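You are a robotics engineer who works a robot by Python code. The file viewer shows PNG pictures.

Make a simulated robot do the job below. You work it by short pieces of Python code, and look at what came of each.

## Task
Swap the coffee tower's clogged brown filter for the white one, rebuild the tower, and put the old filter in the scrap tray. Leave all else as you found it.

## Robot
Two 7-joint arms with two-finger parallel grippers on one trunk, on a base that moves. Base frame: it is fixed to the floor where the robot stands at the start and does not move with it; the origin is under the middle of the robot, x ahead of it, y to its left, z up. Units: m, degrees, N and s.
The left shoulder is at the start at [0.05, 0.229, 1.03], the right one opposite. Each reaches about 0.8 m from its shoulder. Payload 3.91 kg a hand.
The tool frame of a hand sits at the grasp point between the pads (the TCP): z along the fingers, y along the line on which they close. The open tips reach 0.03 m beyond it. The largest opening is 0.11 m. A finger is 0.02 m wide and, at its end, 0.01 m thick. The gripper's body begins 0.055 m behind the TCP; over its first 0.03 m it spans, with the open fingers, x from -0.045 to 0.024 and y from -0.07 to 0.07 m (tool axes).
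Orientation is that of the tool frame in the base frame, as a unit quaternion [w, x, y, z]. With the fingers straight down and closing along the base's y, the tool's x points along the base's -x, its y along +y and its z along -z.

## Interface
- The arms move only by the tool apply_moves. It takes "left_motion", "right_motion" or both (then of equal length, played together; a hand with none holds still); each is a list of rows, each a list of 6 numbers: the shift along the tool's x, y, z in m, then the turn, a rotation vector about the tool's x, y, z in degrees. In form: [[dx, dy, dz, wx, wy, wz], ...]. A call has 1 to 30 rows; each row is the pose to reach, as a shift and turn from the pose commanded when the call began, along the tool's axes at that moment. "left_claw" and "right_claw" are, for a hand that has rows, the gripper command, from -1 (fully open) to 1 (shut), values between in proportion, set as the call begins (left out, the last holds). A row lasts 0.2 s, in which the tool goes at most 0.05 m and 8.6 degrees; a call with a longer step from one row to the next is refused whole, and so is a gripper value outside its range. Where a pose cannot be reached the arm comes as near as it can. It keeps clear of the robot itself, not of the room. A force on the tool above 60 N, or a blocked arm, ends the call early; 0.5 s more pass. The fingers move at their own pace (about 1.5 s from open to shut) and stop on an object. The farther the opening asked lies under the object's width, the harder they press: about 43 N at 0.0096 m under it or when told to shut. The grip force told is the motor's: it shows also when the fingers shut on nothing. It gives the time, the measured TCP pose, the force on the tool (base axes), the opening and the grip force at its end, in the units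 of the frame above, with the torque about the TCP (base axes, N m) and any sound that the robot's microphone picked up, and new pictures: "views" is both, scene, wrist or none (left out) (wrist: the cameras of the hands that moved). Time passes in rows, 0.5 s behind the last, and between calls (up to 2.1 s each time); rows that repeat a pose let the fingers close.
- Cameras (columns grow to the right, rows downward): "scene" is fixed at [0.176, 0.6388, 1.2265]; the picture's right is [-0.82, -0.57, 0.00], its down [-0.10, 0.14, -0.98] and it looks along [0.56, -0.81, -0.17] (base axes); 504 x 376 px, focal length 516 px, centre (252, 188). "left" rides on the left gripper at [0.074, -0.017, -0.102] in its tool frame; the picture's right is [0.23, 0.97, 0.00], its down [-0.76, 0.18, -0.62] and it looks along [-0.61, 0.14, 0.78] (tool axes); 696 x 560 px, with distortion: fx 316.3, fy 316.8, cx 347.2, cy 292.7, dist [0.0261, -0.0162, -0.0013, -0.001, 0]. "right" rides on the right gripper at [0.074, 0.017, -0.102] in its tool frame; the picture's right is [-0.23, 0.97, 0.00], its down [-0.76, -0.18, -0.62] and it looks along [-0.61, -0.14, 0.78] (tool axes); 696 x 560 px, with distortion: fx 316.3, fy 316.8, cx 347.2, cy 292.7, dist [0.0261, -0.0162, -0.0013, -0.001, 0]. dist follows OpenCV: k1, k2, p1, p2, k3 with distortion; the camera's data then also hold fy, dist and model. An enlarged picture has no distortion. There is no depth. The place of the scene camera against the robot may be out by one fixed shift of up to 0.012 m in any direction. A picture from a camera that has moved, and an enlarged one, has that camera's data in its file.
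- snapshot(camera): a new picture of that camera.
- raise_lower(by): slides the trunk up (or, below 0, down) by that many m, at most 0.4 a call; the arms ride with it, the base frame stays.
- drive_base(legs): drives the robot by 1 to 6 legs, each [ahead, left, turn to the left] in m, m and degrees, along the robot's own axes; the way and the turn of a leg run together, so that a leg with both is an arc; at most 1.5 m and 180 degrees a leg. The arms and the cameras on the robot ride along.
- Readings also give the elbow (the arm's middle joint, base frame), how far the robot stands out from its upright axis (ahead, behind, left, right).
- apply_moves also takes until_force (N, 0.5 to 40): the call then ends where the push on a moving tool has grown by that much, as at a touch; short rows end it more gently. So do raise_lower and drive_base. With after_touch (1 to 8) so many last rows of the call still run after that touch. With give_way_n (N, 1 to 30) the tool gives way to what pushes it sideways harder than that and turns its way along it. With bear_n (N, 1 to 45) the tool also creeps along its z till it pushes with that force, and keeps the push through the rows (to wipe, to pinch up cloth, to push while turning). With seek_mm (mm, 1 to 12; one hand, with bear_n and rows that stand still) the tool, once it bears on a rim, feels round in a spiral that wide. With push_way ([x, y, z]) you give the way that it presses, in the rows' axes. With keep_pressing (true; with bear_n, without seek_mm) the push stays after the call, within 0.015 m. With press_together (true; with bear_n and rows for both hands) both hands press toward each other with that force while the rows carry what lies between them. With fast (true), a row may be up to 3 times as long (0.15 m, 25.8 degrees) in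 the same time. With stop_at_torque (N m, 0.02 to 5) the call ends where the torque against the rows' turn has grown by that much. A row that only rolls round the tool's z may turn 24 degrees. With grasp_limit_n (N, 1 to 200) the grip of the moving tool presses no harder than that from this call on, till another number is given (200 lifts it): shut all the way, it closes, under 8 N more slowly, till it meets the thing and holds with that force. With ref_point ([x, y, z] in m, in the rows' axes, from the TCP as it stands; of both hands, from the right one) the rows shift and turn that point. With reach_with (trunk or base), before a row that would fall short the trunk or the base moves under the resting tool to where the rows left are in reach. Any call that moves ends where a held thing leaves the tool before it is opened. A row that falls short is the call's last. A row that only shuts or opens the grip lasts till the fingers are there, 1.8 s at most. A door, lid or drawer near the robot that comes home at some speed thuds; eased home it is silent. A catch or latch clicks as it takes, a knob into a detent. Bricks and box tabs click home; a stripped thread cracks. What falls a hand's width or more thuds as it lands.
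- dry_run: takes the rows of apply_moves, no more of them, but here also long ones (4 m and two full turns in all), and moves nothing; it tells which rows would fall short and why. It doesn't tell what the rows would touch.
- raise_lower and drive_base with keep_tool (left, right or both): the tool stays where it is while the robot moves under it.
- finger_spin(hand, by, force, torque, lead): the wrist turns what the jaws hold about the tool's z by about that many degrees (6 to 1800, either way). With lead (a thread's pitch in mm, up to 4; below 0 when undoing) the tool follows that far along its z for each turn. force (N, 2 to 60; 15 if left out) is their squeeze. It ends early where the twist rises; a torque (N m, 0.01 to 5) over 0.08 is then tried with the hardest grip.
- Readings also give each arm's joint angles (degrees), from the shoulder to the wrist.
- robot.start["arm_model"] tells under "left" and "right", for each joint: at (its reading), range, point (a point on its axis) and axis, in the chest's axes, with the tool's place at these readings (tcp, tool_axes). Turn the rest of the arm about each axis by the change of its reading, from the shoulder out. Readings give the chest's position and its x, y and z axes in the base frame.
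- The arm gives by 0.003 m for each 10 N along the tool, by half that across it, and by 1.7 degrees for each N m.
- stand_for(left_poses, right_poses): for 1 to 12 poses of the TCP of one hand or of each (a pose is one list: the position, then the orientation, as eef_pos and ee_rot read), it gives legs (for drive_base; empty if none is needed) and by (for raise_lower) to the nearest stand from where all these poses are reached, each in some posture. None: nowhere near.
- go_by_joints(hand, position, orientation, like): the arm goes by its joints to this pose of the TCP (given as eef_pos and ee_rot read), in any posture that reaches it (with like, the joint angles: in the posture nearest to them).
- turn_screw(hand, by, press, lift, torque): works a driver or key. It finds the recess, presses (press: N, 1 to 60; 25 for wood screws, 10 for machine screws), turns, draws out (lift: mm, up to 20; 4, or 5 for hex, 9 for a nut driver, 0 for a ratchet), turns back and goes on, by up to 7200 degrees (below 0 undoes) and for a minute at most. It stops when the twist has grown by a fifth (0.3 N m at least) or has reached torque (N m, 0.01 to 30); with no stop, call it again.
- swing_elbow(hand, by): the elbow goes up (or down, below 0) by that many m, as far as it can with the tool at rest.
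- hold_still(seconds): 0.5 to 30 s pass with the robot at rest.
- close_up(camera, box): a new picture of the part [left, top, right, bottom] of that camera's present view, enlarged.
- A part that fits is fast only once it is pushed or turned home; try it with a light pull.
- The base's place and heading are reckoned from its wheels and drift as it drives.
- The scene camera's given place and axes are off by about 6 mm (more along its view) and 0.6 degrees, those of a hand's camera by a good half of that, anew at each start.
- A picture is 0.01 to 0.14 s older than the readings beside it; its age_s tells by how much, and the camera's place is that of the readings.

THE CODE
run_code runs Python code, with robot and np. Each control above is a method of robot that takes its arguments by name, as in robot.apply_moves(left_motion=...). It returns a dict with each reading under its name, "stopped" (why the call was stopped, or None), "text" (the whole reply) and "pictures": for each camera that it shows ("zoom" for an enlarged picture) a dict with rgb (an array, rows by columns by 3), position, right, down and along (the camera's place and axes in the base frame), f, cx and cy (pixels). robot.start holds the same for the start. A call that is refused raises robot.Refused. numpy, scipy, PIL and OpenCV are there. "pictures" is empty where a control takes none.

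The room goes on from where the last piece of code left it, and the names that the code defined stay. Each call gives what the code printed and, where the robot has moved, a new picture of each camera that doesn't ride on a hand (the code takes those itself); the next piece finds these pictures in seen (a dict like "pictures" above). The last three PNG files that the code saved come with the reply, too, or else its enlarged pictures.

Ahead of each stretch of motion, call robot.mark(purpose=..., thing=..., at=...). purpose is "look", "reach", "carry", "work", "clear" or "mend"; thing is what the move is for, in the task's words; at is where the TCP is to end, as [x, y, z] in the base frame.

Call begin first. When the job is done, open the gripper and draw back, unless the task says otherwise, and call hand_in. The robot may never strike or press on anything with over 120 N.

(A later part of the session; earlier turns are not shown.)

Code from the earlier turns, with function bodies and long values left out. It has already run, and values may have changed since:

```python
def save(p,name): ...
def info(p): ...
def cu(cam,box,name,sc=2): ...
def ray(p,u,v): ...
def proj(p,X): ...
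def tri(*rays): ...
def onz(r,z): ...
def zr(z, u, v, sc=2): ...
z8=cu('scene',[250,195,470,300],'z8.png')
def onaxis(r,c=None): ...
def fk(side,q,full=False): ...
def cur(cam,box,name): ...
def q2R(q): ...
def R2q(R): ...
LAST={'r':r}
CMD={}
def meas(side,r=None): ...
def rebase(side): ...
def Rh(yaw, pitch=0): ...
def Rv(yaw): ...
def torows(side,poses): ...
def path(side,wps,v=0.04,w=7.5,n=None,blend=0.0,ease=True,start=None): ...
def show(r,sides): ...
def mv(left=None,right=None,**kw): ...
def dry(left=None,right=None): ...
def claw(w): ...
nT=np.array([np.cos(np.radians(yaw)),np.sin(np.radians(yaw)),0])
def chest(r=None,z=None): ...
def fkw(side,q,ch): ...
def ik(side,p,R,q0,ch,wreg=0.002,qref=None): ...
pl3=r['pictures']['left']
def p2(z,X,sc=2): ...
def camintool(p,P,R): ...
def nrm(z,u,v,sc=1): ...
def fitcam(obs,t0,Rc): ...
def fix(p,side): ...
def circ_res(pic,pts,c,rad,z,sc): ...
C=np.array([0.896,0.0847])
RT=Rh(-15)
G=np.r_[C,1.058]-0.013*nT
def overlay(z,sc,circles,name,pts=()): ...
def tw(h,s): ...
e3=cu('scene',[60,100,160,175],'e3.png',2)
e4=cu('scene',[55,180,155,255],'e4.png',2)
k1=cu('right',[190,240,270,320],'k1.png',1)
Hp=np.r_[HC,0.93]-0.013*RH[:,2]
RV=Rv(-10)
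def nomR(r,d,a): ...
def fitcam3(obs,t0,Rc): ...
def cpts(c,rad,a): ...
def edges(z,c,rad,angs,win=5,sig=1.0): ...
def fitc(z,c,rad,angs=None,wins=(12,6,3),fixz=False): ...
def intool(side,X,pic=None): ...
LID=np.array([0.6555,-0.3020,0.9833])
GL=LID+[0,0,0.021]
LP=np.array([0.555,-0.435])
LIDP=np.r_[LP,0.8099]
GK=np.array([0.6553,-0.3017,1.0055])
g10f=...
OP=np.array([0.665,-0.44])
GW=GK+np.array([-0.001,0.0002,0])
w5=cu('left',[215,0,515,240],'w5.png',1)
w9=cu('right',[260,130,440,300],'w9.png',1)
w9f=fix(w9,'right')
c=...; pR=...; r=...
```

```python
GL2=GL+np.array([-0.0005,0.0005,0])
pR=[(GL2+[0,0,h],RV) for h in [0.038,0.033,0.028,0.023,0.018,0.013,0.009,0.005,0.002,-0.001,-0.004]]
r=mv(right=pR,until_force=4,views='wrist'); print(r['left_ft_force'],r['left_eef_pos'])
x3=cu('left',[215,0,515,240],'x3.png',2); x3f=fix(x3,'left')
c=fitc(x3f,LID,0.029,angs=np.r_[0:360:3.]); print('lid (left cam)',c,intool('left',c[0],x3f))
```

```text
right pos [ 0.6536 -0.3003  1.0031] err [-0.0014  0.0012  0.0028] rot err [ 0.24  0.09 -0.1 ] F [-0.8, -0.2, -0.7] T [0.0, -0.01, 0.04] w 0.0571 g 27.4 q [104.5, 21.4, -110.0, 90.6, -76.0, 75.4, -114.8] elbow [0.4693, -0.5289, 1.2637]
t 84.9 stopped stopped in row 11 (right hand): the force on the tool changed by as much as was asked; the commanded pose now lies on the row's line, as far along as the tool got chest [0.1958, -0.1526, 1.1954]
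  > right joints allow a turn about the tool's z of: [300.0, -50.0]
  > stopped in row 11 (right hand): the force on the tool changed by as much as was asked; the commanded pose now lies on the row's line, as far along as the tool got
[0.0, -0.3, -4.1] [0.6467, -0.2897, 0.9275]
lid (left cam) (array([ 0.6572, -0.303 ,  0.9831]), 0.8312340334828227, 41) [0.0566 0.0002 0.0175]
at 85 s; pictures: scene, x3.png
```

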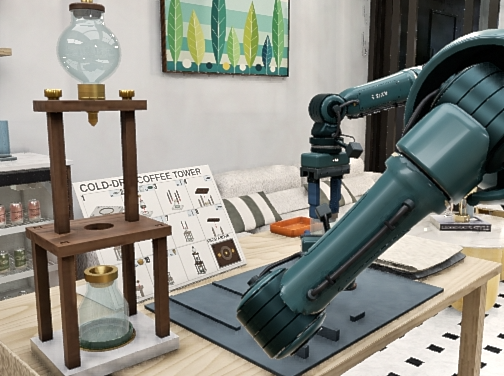

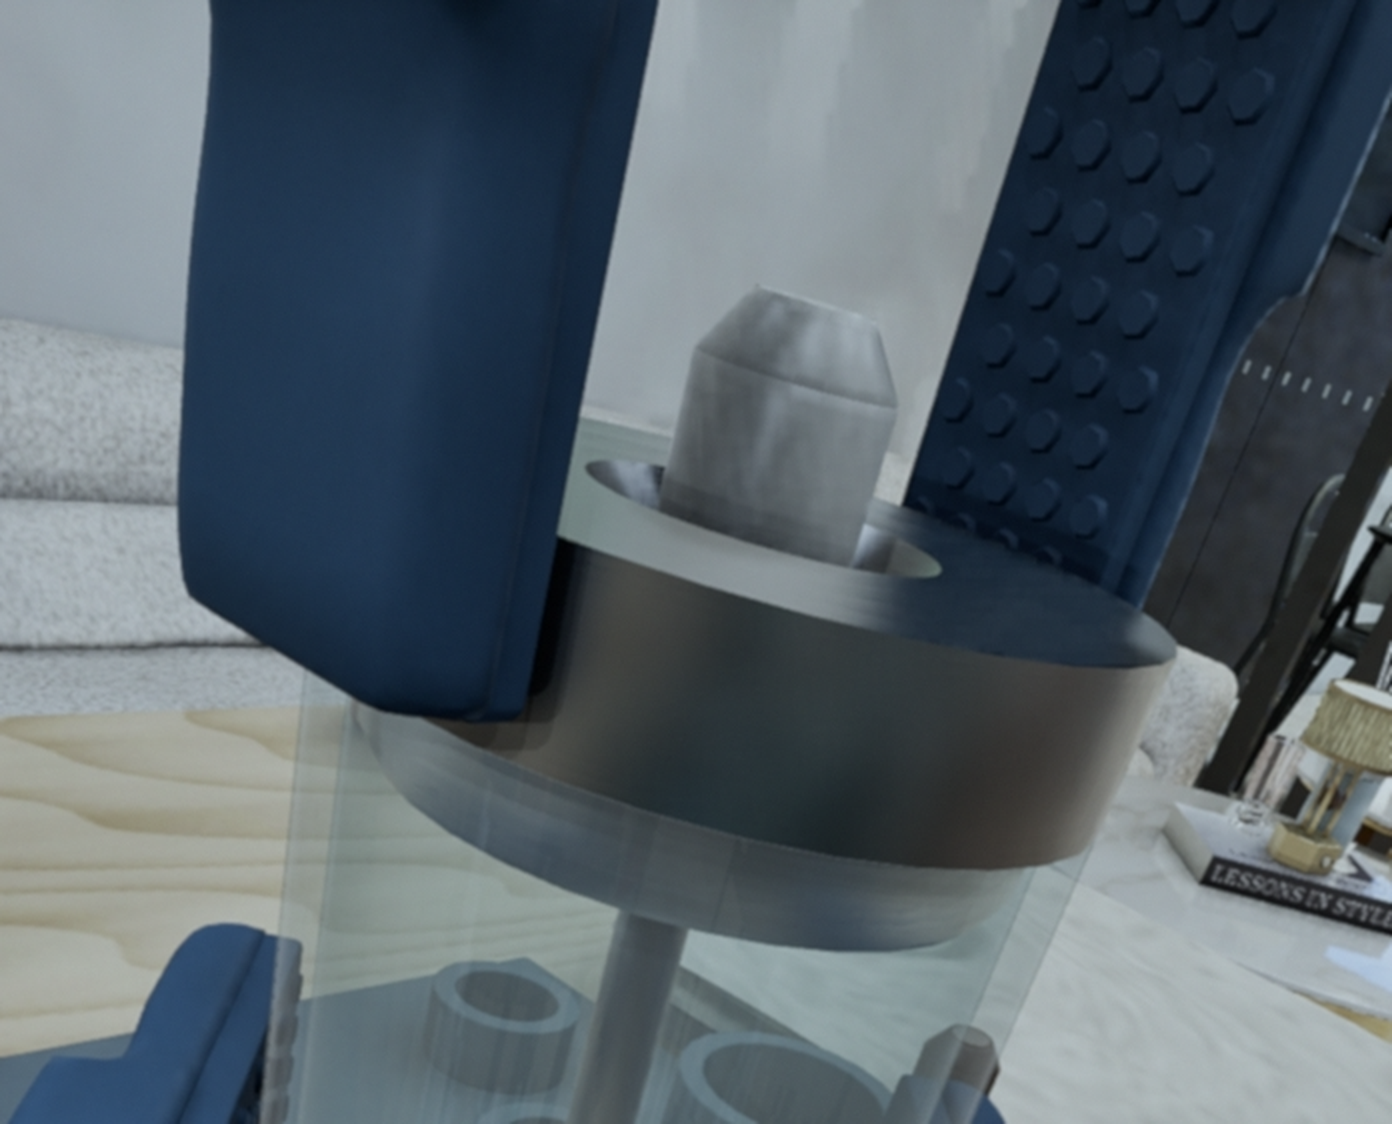

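```python
CMD['right']=(np.r_[GL2[:2],1.004],RV)
robot.mark(purpose='clear',thing='chamber lid',at=[*GL2[:2],1.06])
r=mv(right=[CMD['right']]*3+path('right',[(np.r_[GL2[:2],1.06],RV)],v=0.025),right_claw=claw(0.076))
x4=cu('left',[240,25,490,225],'x4.png',1); x4f=fix(x4,'left')
c=fitc(x4f,LID,0.029); print('lid (left cam)',c,intool('left',c[0],x4f))
# tray rim corners: g10 (left cam, over the mat), scene, right cam
pl3f=fix(pl3,'left')
print('nearleft',tri(zr(g10f,236,374,1),zr(z8,193,297)))
print('farleft',tri(zr(g10f,177,333,1),zr(z8,93,268)))
print('nearright',tri(zr(g10f,361,369,1),zr(z8,338,255)))
print('farright',tri(zr(g10f,297,333,1),zr(z8,237,235)))
for z in (0.790,0.795): print(z,[onz(zr(g10f,u,v,1),z) for u,v in [(236,374),(177,333),(361,369),(297,333)]], onz(zr(fix(k1,'right'),640,448,1),z-0.027))
x5=cu('right',[0,200,300,440],'x5.png',1)
```

```text
right pos [ 0.6551 -0.3012  1.0574] err [ 0.0001  0.0003 -0.0026] rot err [ 0.24  0.09 -0.1 ] F [-0.1, 1.1, 0.3] T [0.02, 0.01, -0.02] w 0.0763 g 0.1 q [109.1, 22.1, -106.2, 89.8, -72.0, 81.4, -116.0] elbow [0.4622, -0.5298, 1.2875]
t 86.9 stopped None chest [0.1958, -0.1526, 1.1954]
  > right joints allow a turn about the tool's z of: [310.0, -50.0]
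lid (left cam) (array([ 0.6774, -0.3275,  0.978 ]), 0.9809603495982069, 65) [ 0.0518 -0.0021  0.0493]
nearleft (array([ 0.8882, -0.5854,  0.8545]), [0.001971793349458259, 0.0019717933494582812])
farleft (array([ 1.0226, -0.6809,  0.831 ]), [0.004965042307879074, 0.004965042307878935])
nearright (array([ 0.5086, -0.0213,  1.0492]), [0.0012336188499259273, 0.0012336188499260743])
farright (array([ 0.9188, -0.6934,  0.865 ]), [0.005368176175120457, 0.0053681761751204204])
0.79 [array([ 1.0101, -0.7517,  0.79  ]), array([ 1.1095, -0.7817,  0.79  ]), array([ 0.9748, -0.9158,  0.79  ]), array([ 1.0772, -0.9413,  0.79  ])] [ 0.9985 -0.7666  0.763 ]
0.795 [array([ 1.0003, -0.7385,  0.795 ]), array([ 1.0973, -0.7677,  0.795 ]), array([ 0.9659, -0.8986,  0.795 ]), array([ 1.0658, -0.9235,  0.795 ])] [ 0.9952 -0.7635  0.768 ]
at 87 s; pictures: scene, x4.png, x5.png
```

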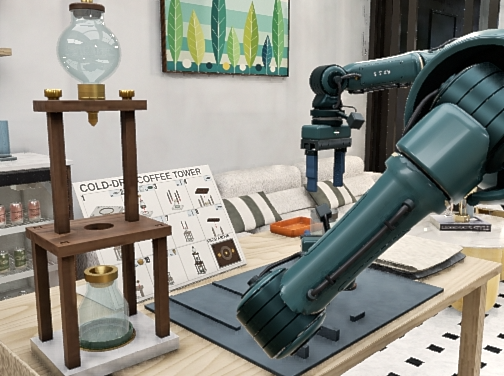

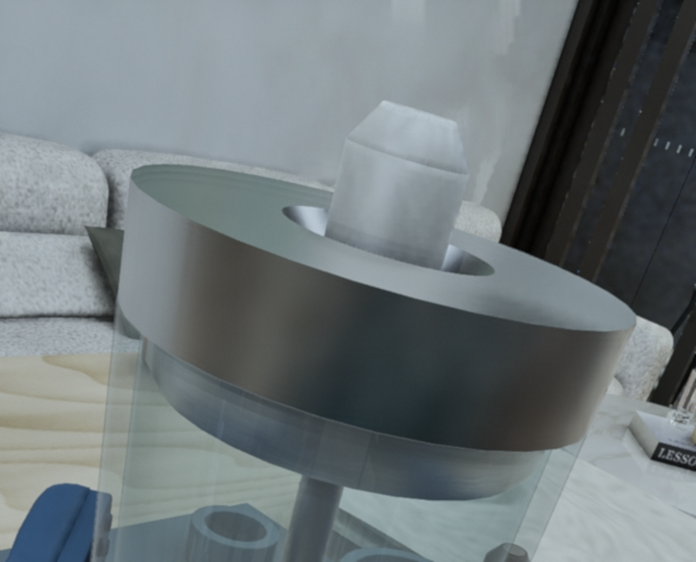

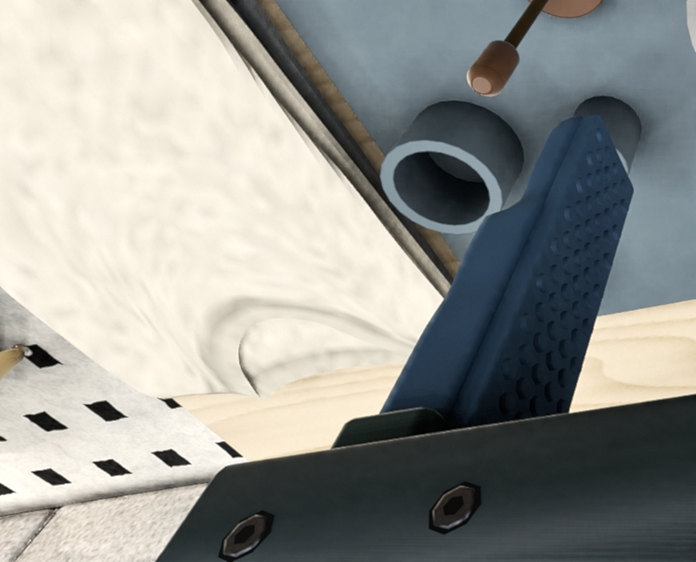

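```python
DZ=0.0042
def Rp(yaw,pitch):
    R=Rh(yaw,pitch).copy(); R[:,0]*=-1; R[:,1]*=-1; return R
RB=Rp(-20,35); KB=np.r_[OP,0.8845]; GB=KB-0.014*RB[:,2]
pL=path('left',[(Hp+[0.0,0.07,0.02],Rh(-50)),(np.array([0.72,-0.04,1.112]),Rh(-32)),tw(0.054+DZ,0.13),tw(0.048+DZ,0.06)],v=0.024,w=4,blend=0.03); print(len(pL))
pR=path('right',[(np.array([0.635,-0.38,1.055]),Rp(-13,75)),(GB-0.075*RB[:,2],RB)],n=len(pL),blend=0.03)
dry(left=pL,right=pR)
for (a,Ra),(b,Rb) in list(zip(pL,pR))[:8]: print(a,b)
TC=np.array([1.038,-0.845]); RTr=Rp(-15,35); GT=np.r_[TC,0.8845]-0.014*RTr[:,2]
print(robot.stand_for(right_poses=[list(GT)+R2q(RTr),list(GT+[0,0,0.06])+R2q(RTr)])['text'])
```

```text
24
every row is in reach
[ 0.6475 -0.279   0.9329] [ 0.6535 -0.3072  1.0596]
[ 0.6475 -0.2561  0.9395] [ 0.6509 -0.3174  1.059 ]
[ 0.6482 -0.2335  0.9469] [ 0.6477 -0.3302  1.0582]
[ 0.6515 -0.2127  0.958 ] [ 0.6444 -0.3429  1.0574]
[ 0.6575 -0.1947  0.9723] [ 0.6412 -0.3555  1.0564]
[ 0.6644 -0.1777  0.9876] [ 0.6381 -0.3662  1.0542]
[ 0.6712 -0.1608  1.0029] [ 0.6352 -0.3746  1.0506]
[ 0.678  -0.1439  1.0182] [ 0.6326 -0.3805  1.0458]
legs: [[0.075, -0.375, 0.0], [0.0, 0.0, 60.0]]
by: -0.1
at 87 s; pictures: scene
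```

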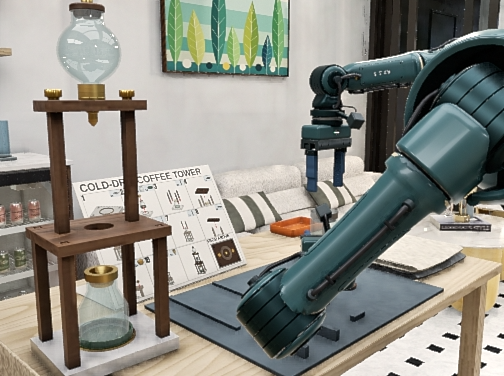

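```python
robot.mark(purpose='carry',thing='coffee chamber with the white filter',at=(G+[0,0,DZ]).tolist())
pL=path('left',[(Hp+[0.0,0.07,0.02],Rh(-50)),(np.array([0.72,-0.04,1.115]),Rh(-32)),tw(0.056+DZ,0.135),tw(0.052+DZ,0.09)],v=0.024,w=4,blend=0.025); print(len(pL))
pR=path('right',[(np.array([0.635,-0.38,1.055]),Rp(-13,75)),(GB-0.075*RB[:,2],RB)],n=len(pL),blend=0.03)
r=mv(left=pL,right=pR,right_claw=claw(0.045),views='wrist')
y1=cu('left',[240,0,490,200],'y1.png',2); y1f=fix(y1,'left')
y2=cu('scene',[60,100,160,175],'y2.png',2)
y3=cu('scene',[55,180,155,255],'y3.png',2)
```

```text
24
left pos [0.7966 0.1113 1.112 ] err [ 0.0001 -0.0001 -0.0022] rot err [ 0.09  0.07 -0.02] F [0.4, 0.9, -2.5] T [-0.01, 0.04, 0.0] w 0.0568 g 33.7 q [53.2, 81.8, -66.3, 117.2, 154.8, 31.3, 107.3] elbow [0.3919, 0.3538, 1.1664]
right pos [ 0.5962 -0.4139  0.9332] err [-0.0003  0.0012 -0.0023] rot err [ 0.11 -0.08 -0.19] F [0.0, -0.5, -0.2] T [-0.03, -0.01, -0.02] w 0.0448 g 0.1 q [102.7, 33.6, -140.3, 131.2, -163.5, 82.5, -47.1] elbow [0.4358, -0.5904, 1.2376]
t 92.9 stopped None chest [0.1956, -0.1506, 1.1923]
  > left joints allow a turn about the tool's z of: [290.0, -80.0]
  > right joints allow a turn about the tool's z of: [220.0, -130.0]
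at 93 s; pictures: scene, y1.png, y2.png, y3.png
```

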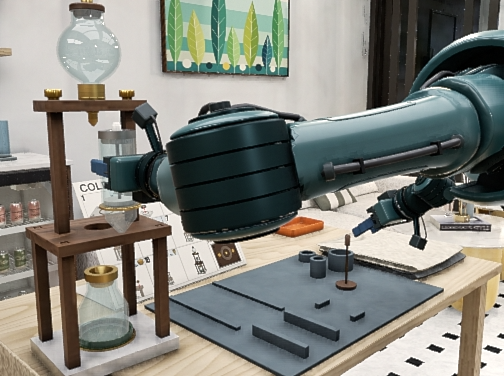

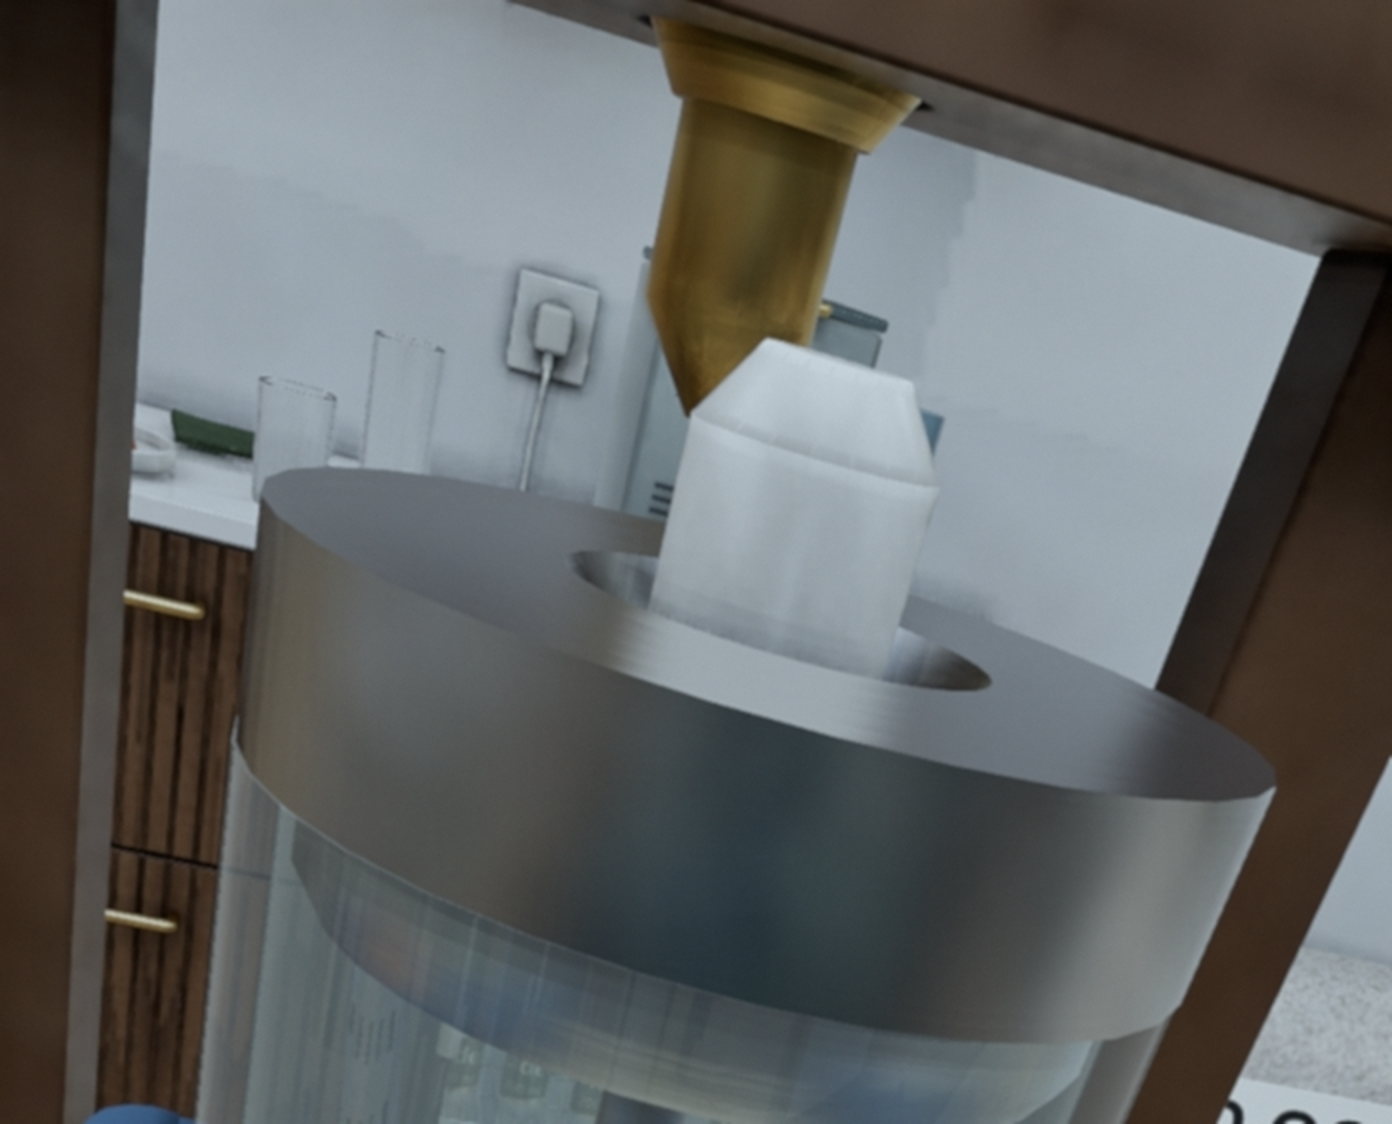

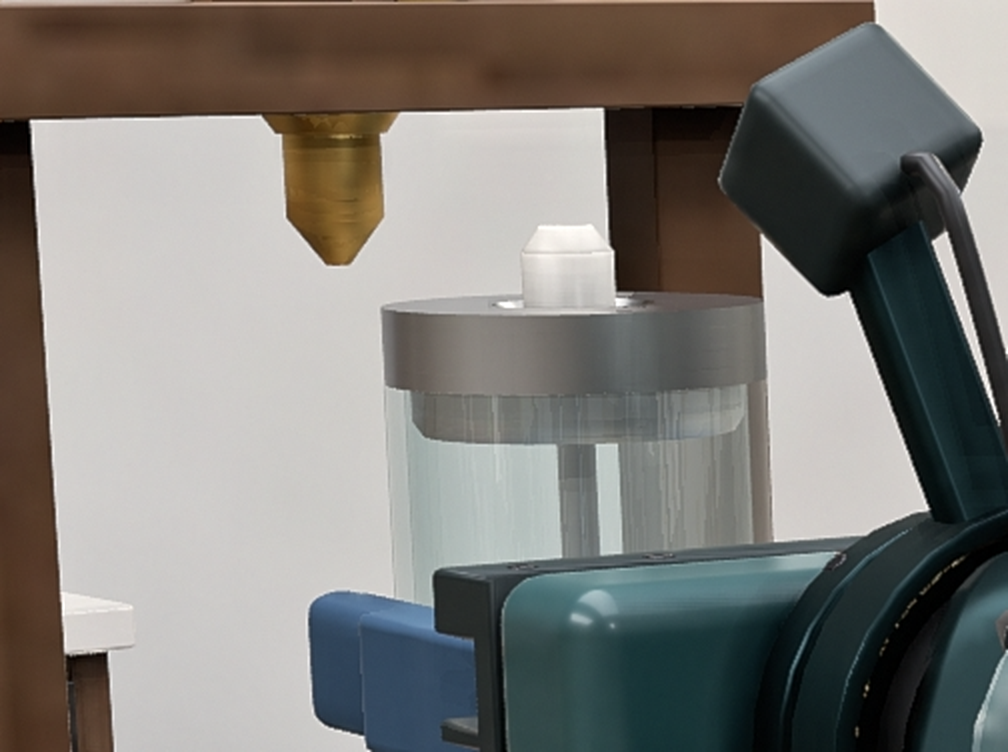

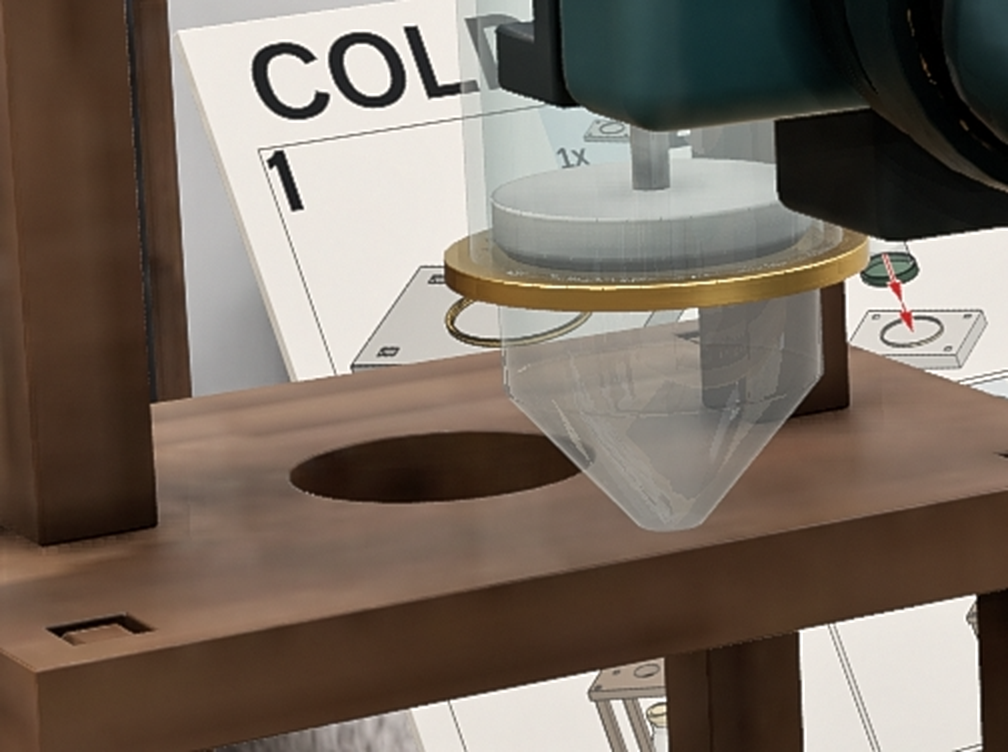

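```python
Cs=np.array([0.889,0.0745])
for nm,s,zk,k,zt_,t in [('out',0.045,e3,(444,230),e4,(548,487)),('now',0.09,y2,(566,226),y3,(669,524))]:
    c=Cs-s*nT[:2]; print(nm,'knob',onaxis(zr(zk,*k),c),'tip',onaxis(zr(zt_,*t),c))
print('valve tip',onaxis(zr(y2,338,265),Cs),'hole',onaxis(zr(y3,442,467),Cs))
print('valve from left cam',onaxis(zr(y1f,787,55),C),onaxis(zr(y1f,735,315),C),'knob',onaxis(zr(y1f,840,359),C-0.09*nT[:2]))
dry(right=path('right',[(GB,RB),(GB+[0,0,0.08],RB)],v=0.02))
```

```text
out knob (-0.0032, 1.1851) tip (-0.003, 1.0104)
now knob (-0.0037, 1.1874) tip (-0.0032, 1.0132)
valve tip (-0.0019, 1.1775) hole (-0.0019, 1.005)
valve from left cam (0.0004, 1.1937) (0.0009, 1.1756) knob (0.0005, 1.1771)
every row is in reach
at 93 s; pictures: scene
```

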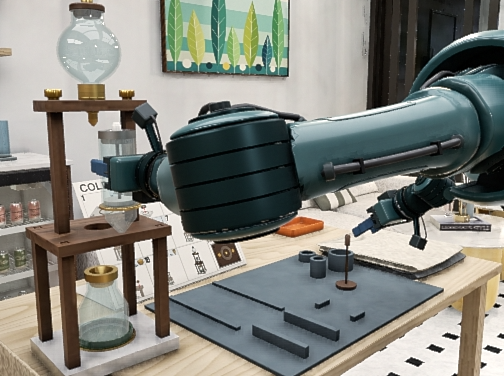

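```python
DZ=0.0057
HS=[(0.0495,0.078),(0.048,0.063),(0.048,0.048),(0.048,0.035),(0.0478,0.025),(0.046,0.019),(0.042,0.014),(0.038,0.008),(0.034,0.003),(0.029,0.0005),(0.024,0.0005)]
r=mv(left=[tw(h+DZ,s) for h,s in HS],until_force=3,views='wrist')
y2=cu('scene',[60,100,160,175],'y2.png',2)
y3=cu('scene',[55,180,155,255],'y3.png',2)
y1=cu('left',[240,0,490,200],'y1.png',1)
```

```text
left pos [0.8851 0.0887 1.0841] err [ 0.0021  0.0005 -0.0036] rot err [ 0.18  0.14 -0.11] F [-0.5, -0.9, -3.4] T [-0.03, 0.01, 0.03] w 0.0568 g 34.0 q [55.4, 64.6, -64.8, 96.6, 154.9, 24.8, 101.3] elbow [0.4596, 0.312, 1.1176]
t 97.5 stopped None chest [0.1957, -0.1506, 1.1923]
  > left joints allow a turn about the tool's z of: [320.0, -80.0]
at 97 s; pictures: scene, y2.png, y3.png, y1.png
```

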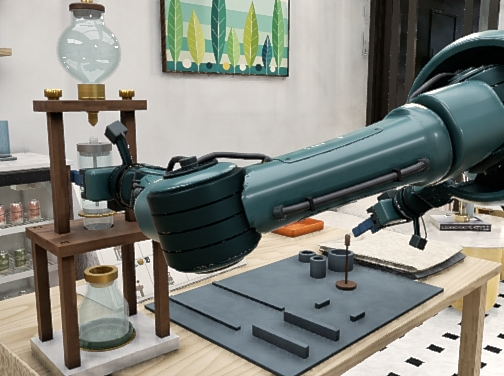

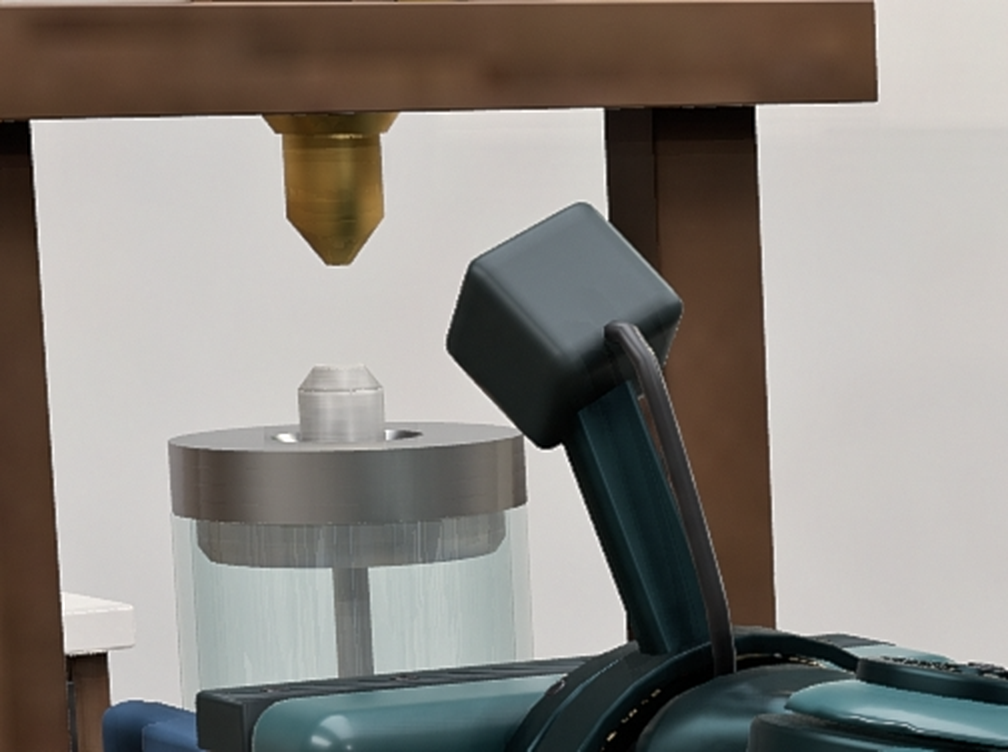

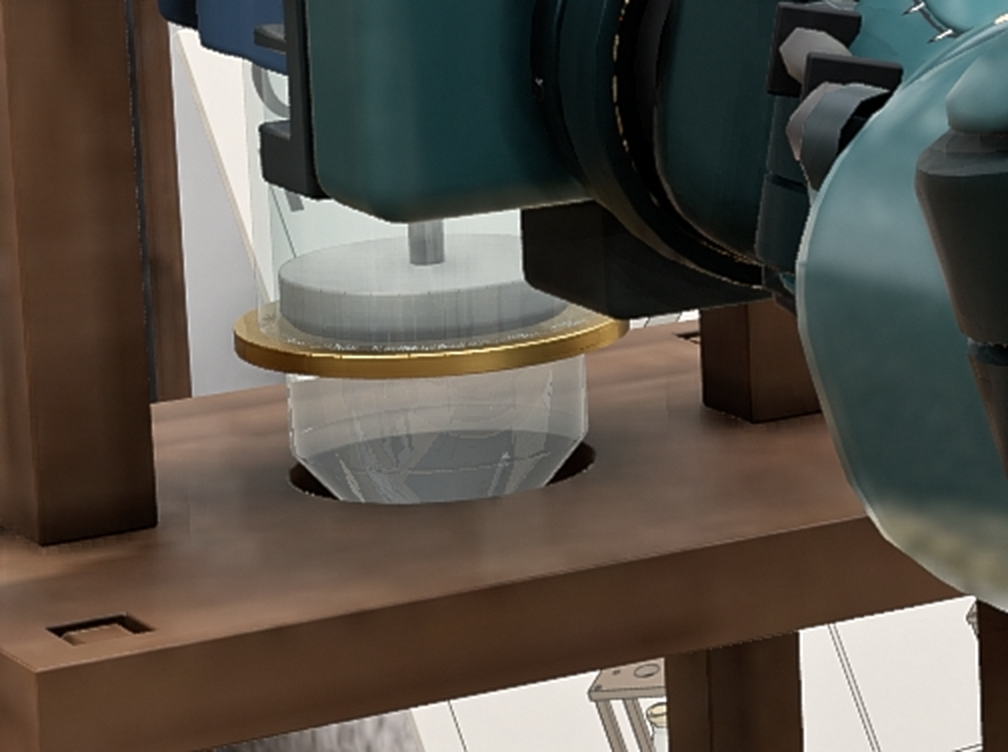

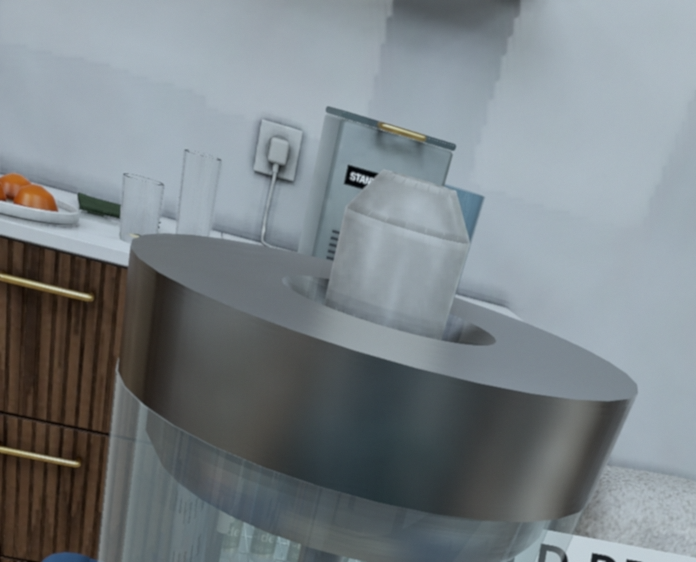

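```python
r=mv(left=[tw(h+DZ,0.0012) for h in [0.021,0.018,0.014,0.010,0.006,0.003,0.001,-0.001,-0.003,-0.005]],until_force=6,views='wrist')
y2=cu('scene',[60,100,135,175],'y2.png',2)
y3=cu('scene',[55,180,155,255],'y3.png',2)
```

```text
left pos [0.8832 0.0873 1.062 ] err [ 0.0009 -0.0011  0.0033] rot err [-0.    0.    0.05] F [0.1, 0.3, 0.3] T [-0.01, 0.06, 0.02] w 0.0568 g 33.3 q [50.0, 63.1, -61.5, 95.0, 147.5, 24.3, 106.1] elbow [0.4559, 0.3099, 1.1013]
t 100.1 stopped stopped in row 10 (left hand): the force on the tool changed by as much as was asked; the commanded pose now lies on the row's line, as far along as the tool got chest [0.1953, -0.1507, 1.1923]
  > left joints allow a turn about the tool's z of: [320.0, -90.0]
  > stopped in row 10 (left hand): the force on the tool changed by as much as was asked; the commanded pose now lies on the row's line, as far along as the tool got
at 100 s; pictures: scene, y2.png, y3.png
```

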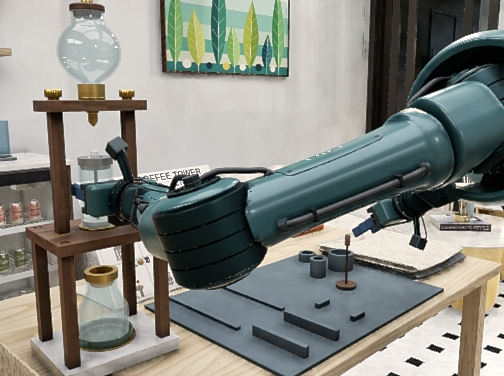

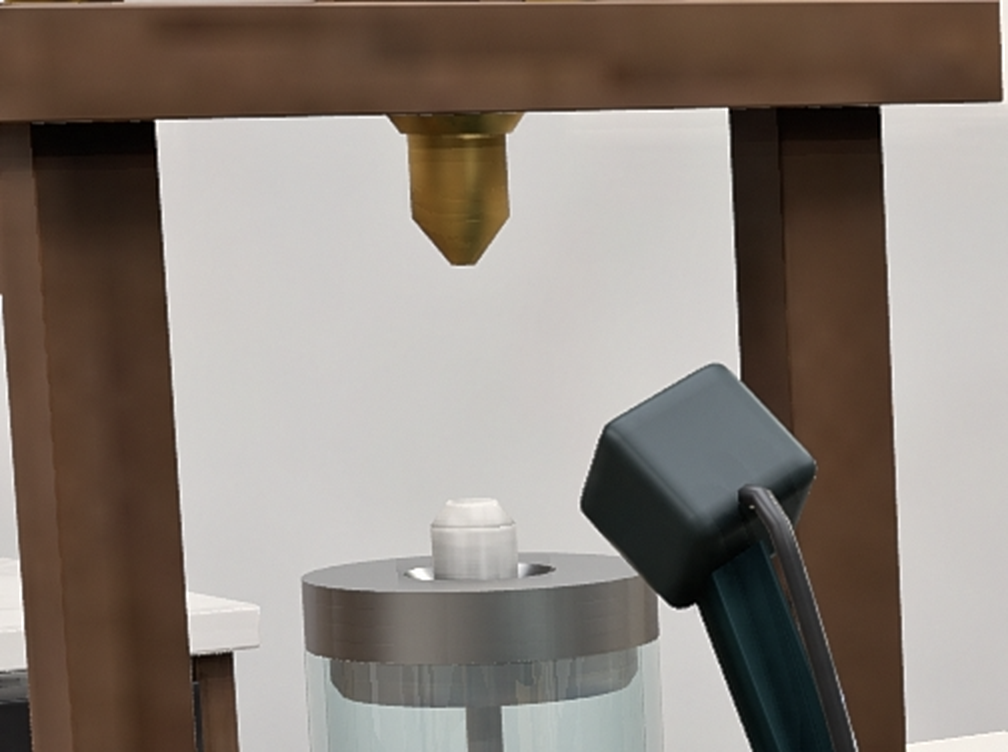

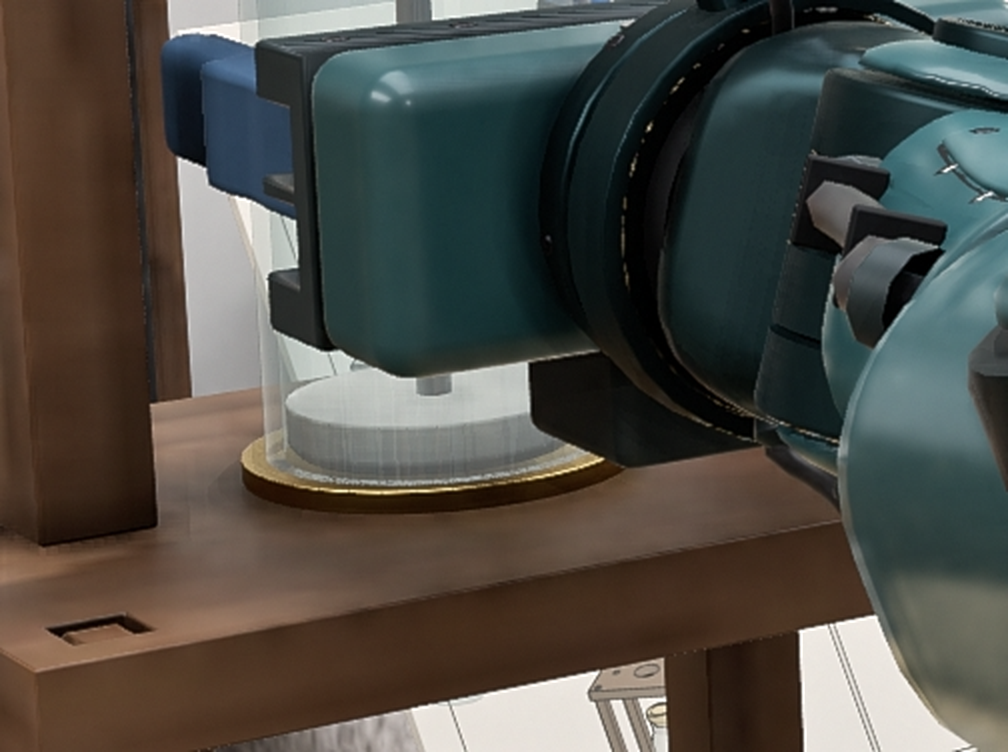

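```python
CMD['left']=(tw(0.0048,0.0012)[0],RT)
robot.mark(purpose='clear',thing='coffee chamber with the white filter',at=tw(0.02,0.15)[0].tolist())
pL=[CMD['left']]*3+path('left',[tw(0.0055,0.06),tw(0.02,0.15)],v=0.022,blend=0.015)
r=mv(left=pL,left_claw=claw(0.071),views='wrist')
save(r['pictures']['left'],'l9.png')
pr9=robot.snapshot(camera='right')['pictures']['right']; pr9f=fix(pr9,'right')
overlay(pr9f,2,[(np.r_[OP,0.8985],0.004),(np.r_[OP,0.872],0.007),(np.r_[OP,0.7785],0.025)],'r9.png')
```

```text
left pos [0.7389 0.126  1.0767] err [ 0.0003 -0.0009 -0.0013] rot err [-0.    0.    0.05] F [-0.2, -0.1, 0.2] T [-0.03, -0.03, -0.01] w 0.0716 g 0.0 q [33.1, 90.7, -58.5, 125.5, 136.0, 38.2, 125.2] elbow [0.3525, 0.3673, 1.1864]
t 103.2 stopped None chest [0.1954, -0.1507, 1.1923]
  > left joints allow a turn about the tool's z of: [290.0, -40.0]
at 103 s; pictures: scene, l9.png, r9.png
```

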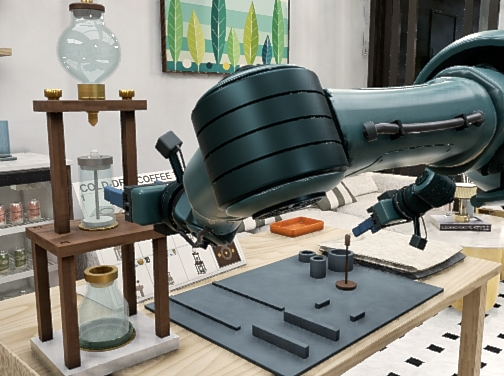

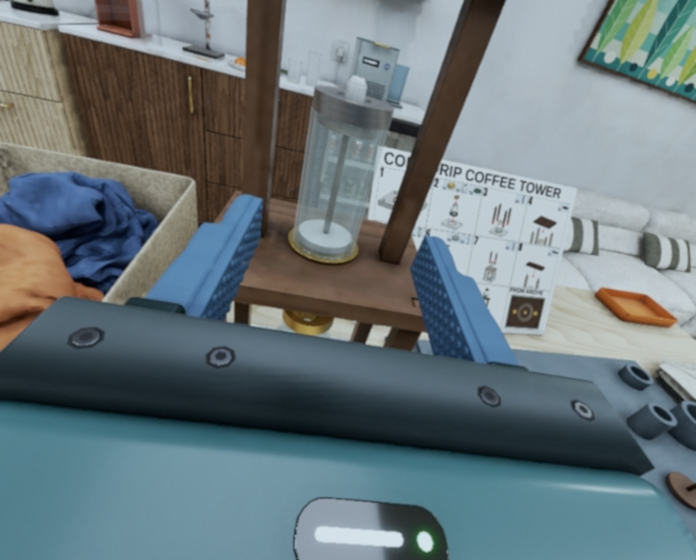

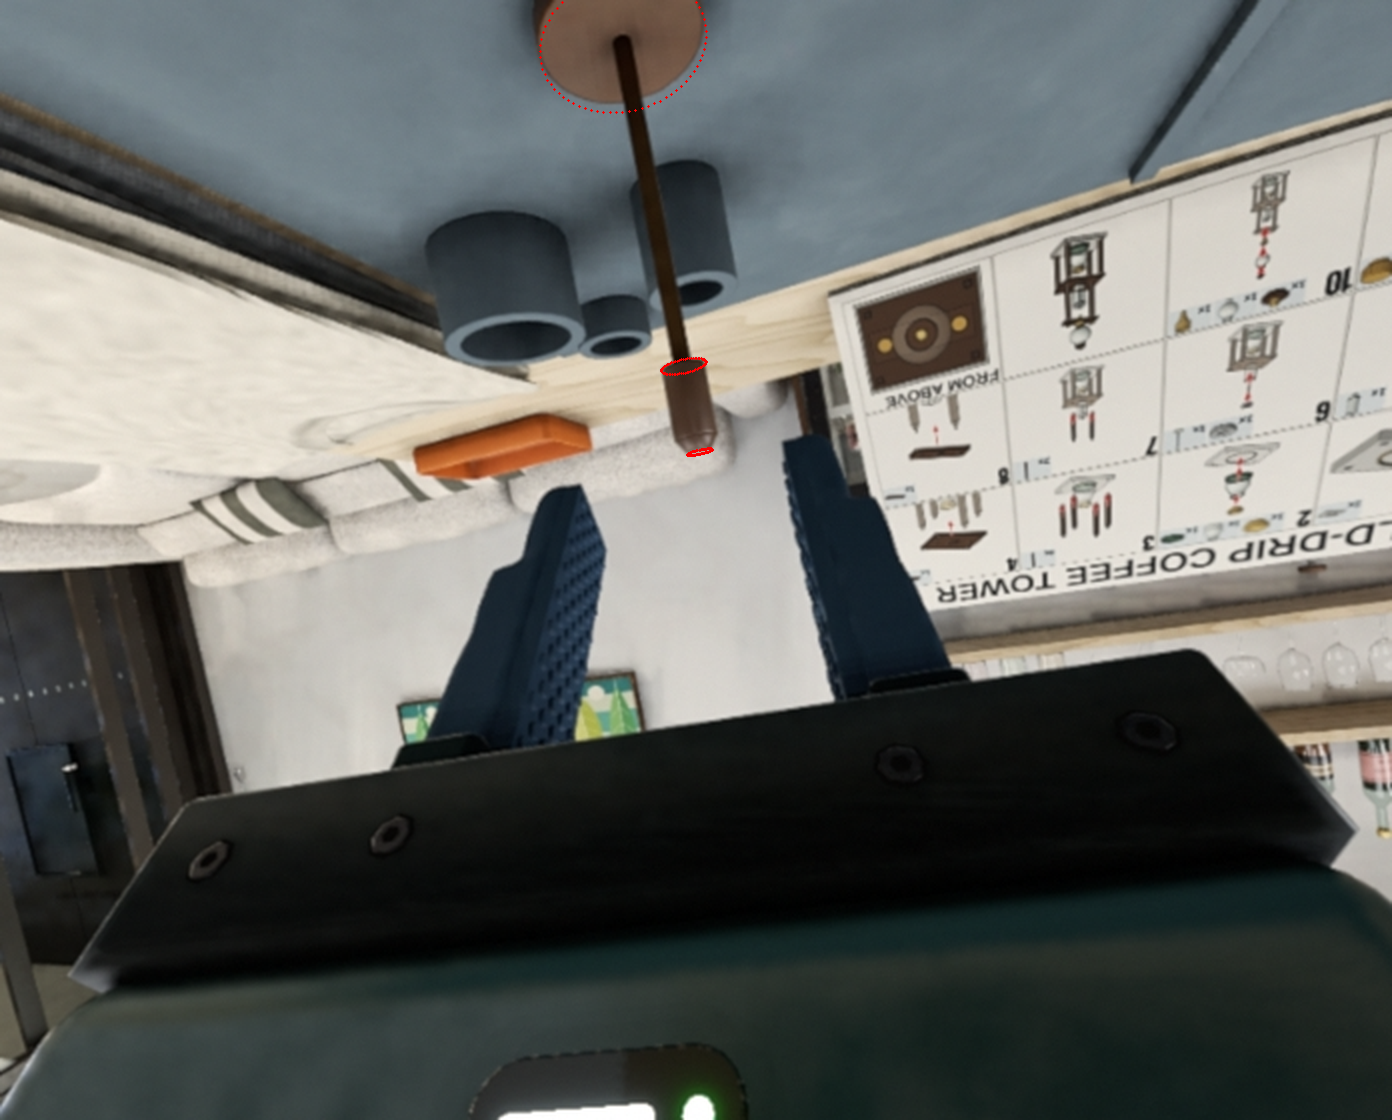

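```python
KB=np.array([0.6638,-0.4405,0.8845]); GB=KB-0.014*RB[:,2]
robot.mark(purpose='reach',thing='brown filter',at=GB.tolist())
r=mv(right=path('right',[(GB,RB)],v=0.018))
if np.linalg.norm(meas('right')[0]-GB)<0.005:
    r=mv(right=[CMD['right']]*5,right_claw=1,grasp_limit_n=30)
    if 0.009<r['right_gripper_width']<0.017:
        robot.mark(purpose='carry',thing='brown filter',at=[*TC,0.89])
        r=mv(right=path('right',[(GB+[0,0,0.10],RB)],v=0.025),views='wrist')
        save(r['pictures']['right'],'r11.png')
```

```text
right pos [ 0.6532 -0.4363  0.8912] err [ 0.0002  0.0003 -0.0013] rot err [-0.14  0.23 -0.6 ] F [-0.9, 0.4, -0.2] T [0.02, -0.02, -0.03] w 0.0448 g 0.1 q [102.0, 27.0, -146.5, 115.9, -163.7, 69.9, -42.3] elbow [0.4548, -0.5647, 1.2364]
t 105.6 stopped None chest [0.1958, -0.151, 1.1921]
  > right joints allow a turn about the tool's z of: [210.0, -130.0]
right pos [ 0.653  -0.4364  0.8908] err [-0.      0.0002 -0.0017] rot err [-0.14  0.23 -0.6 ] F [0.0, -0.4, 0.3] T [-0.02, -0.01, 0.01] w 0.0127 g 25.0 q [102.0, 27.1, -146.5, 115.9, -163.7, 69.9, -42.3] elbow [0.4548, -0.5647, 1.2364]
t 107.8 stopped None chest [0.1958, -0.1511, 1.1921]
  > right joints allow a turn about the tool's z of: [210.0, -130.0]
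right pos [ 0.6528 -0.4352  0.9913] err [-0.0002  0.0014 -0.0012] rot err [ 0.19 -0.19 -0.13] F [-0.6, -0.3, -1.1] T [0.0, 0.02, 0.01] w 0.0127 g 24.7 q [107.1, 42.4, -129.6, 125.5, -154.5, 73.5, -64.4] elbow [0.3998, -0.6222, 1.252]
t 110.2 stopped None chest [0.1963, -0.1518, 1.192]
  > right joints allow a turn about the tool's z of: [260.0, -120.0]
at 110 s; pictures: scene, r11.png
```

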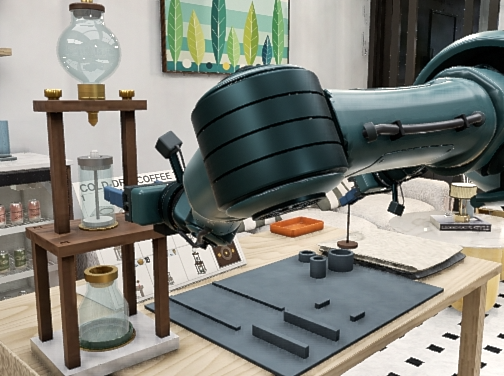

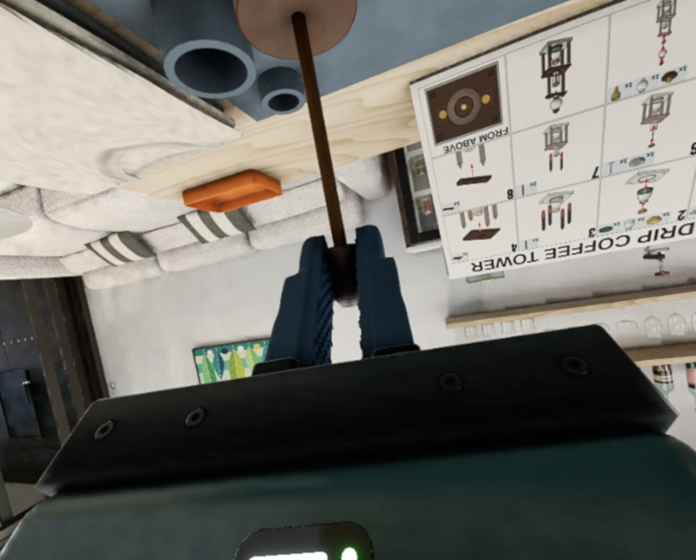

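```python
robot.mark(purpose='carry',thing='brown filter',at=[*TC,0.89])
ch0=chest(); rel={s:(ch0[1].T@(CMD[s][0]-ch0[0]),ch0[1].T@CMD[s][1]) for s in CMD}
r=robot.drive_base(legs=[[-0.099,-0.365,45]]); LAST['r']=r
rebase('left');rebase('right'); show(r,['left','right']); print(r['robot x, y, heading'])
pr12=robot.snapshot(camera='right')['pictures']['right']; save(pr12,'r12.png')
RTr=Rp(-13,35); GT=np.r_[TC,0.8845]-0.014*RTr[:,2]
pR=path('right',[(np.r_[GT[:2]+[-0.03,0.015],0.985],RTr),(GT+[0,0,0.055],RTr)],v=0.035,w=5,blend=0.025); print(len(pR))
dry(right=pR+[(GT,RTr)])
```

```text
left pos [0.375  0.0657 1.0762] err [0. 0. 0.] rot err [0. 0. 0.] F [0.1, -0.2, 1.0] T [0.01, 0.01, 0.0] w 0.0716 g 0.1 q [33.1, 90.8, -58.5, 125.5, 135.9, 38.3, 125.3] elbow [-0.0717, -0.0305, 1.1875]
right pos [ 0.7039 -0.3981  0.9906] err [0. 0. 0.] rot err [0. 0. 0.] F [-0.6, -0.9, -0.5] T [-0.03, 0.03, 0.03] w 0.0126 g 25.8 q [107.0, 42.3, -129.6, 125.5, -154.6, 73.5, -64.4] elbow [0.6538, -0.7057, 1.2519]
t 114.0 stopped None chest [0.1793, -0.5127, 1.1934]
[0.1787, -0.5132, 34.2]
18
every row is in reach
at 114 s; pictures: scene, r12.png
```

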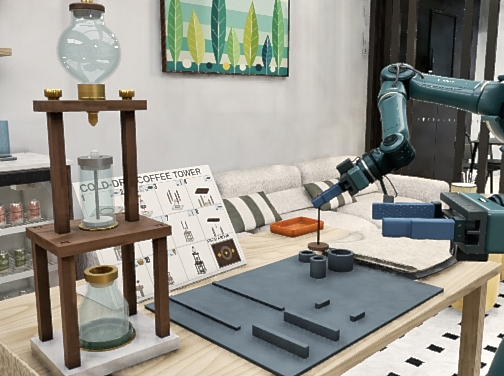

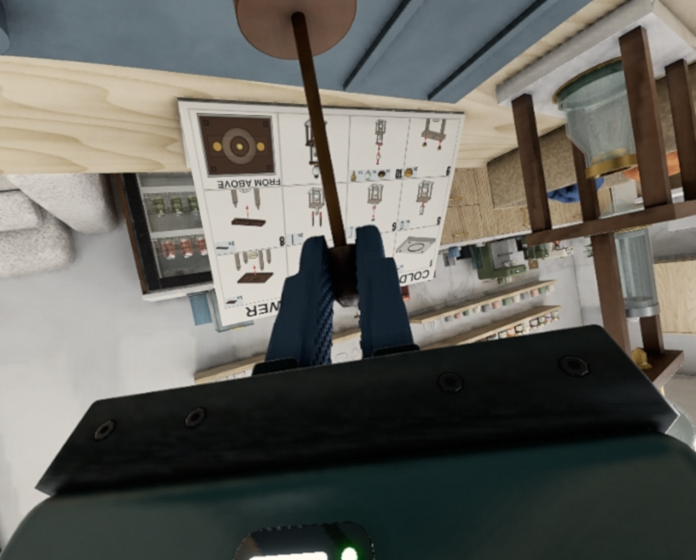

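```python
r=mv(right=pR,views='wrist')
pr13=r['pictures']['right']; pr13f=fix(pr13,'right')
overlay(pr13f,2,[(np.r_[TC,0.768],0.025),(np.r_[TC,0.834],0.025)],'r13.png',pts=[[1.005,-0.745,0.792],[1.103,-0.775,0.792],[0.97,-0.907,0.792],[1.071,-0.932,0.792]])
t1=cu('scene',[255,160,355,245],'t1.png',2)
```

```text
right pos [ 1.0288 -0.8407  0.9472] err [ 0.002   0.0017 -0.0003] rot err [-0.06 -0.13  0.16] F [0.1, 0.0, -0.5] T [0.03, -0.02, 0.0] w 0.0126 g 25.3 q [89.8, 71.6, -122.2, 54.8, -131.9, 23.9, -104.8] elbow [0.606, -0.8474, 1.1815]
t 118.1 stopped None chest [0.179, -0.5142, 1.1925]
  > right joints allow a turn about the tool's z of: [300.0, -80.0]
at 118 s; pictures: scene, r13.png, t1.png
```

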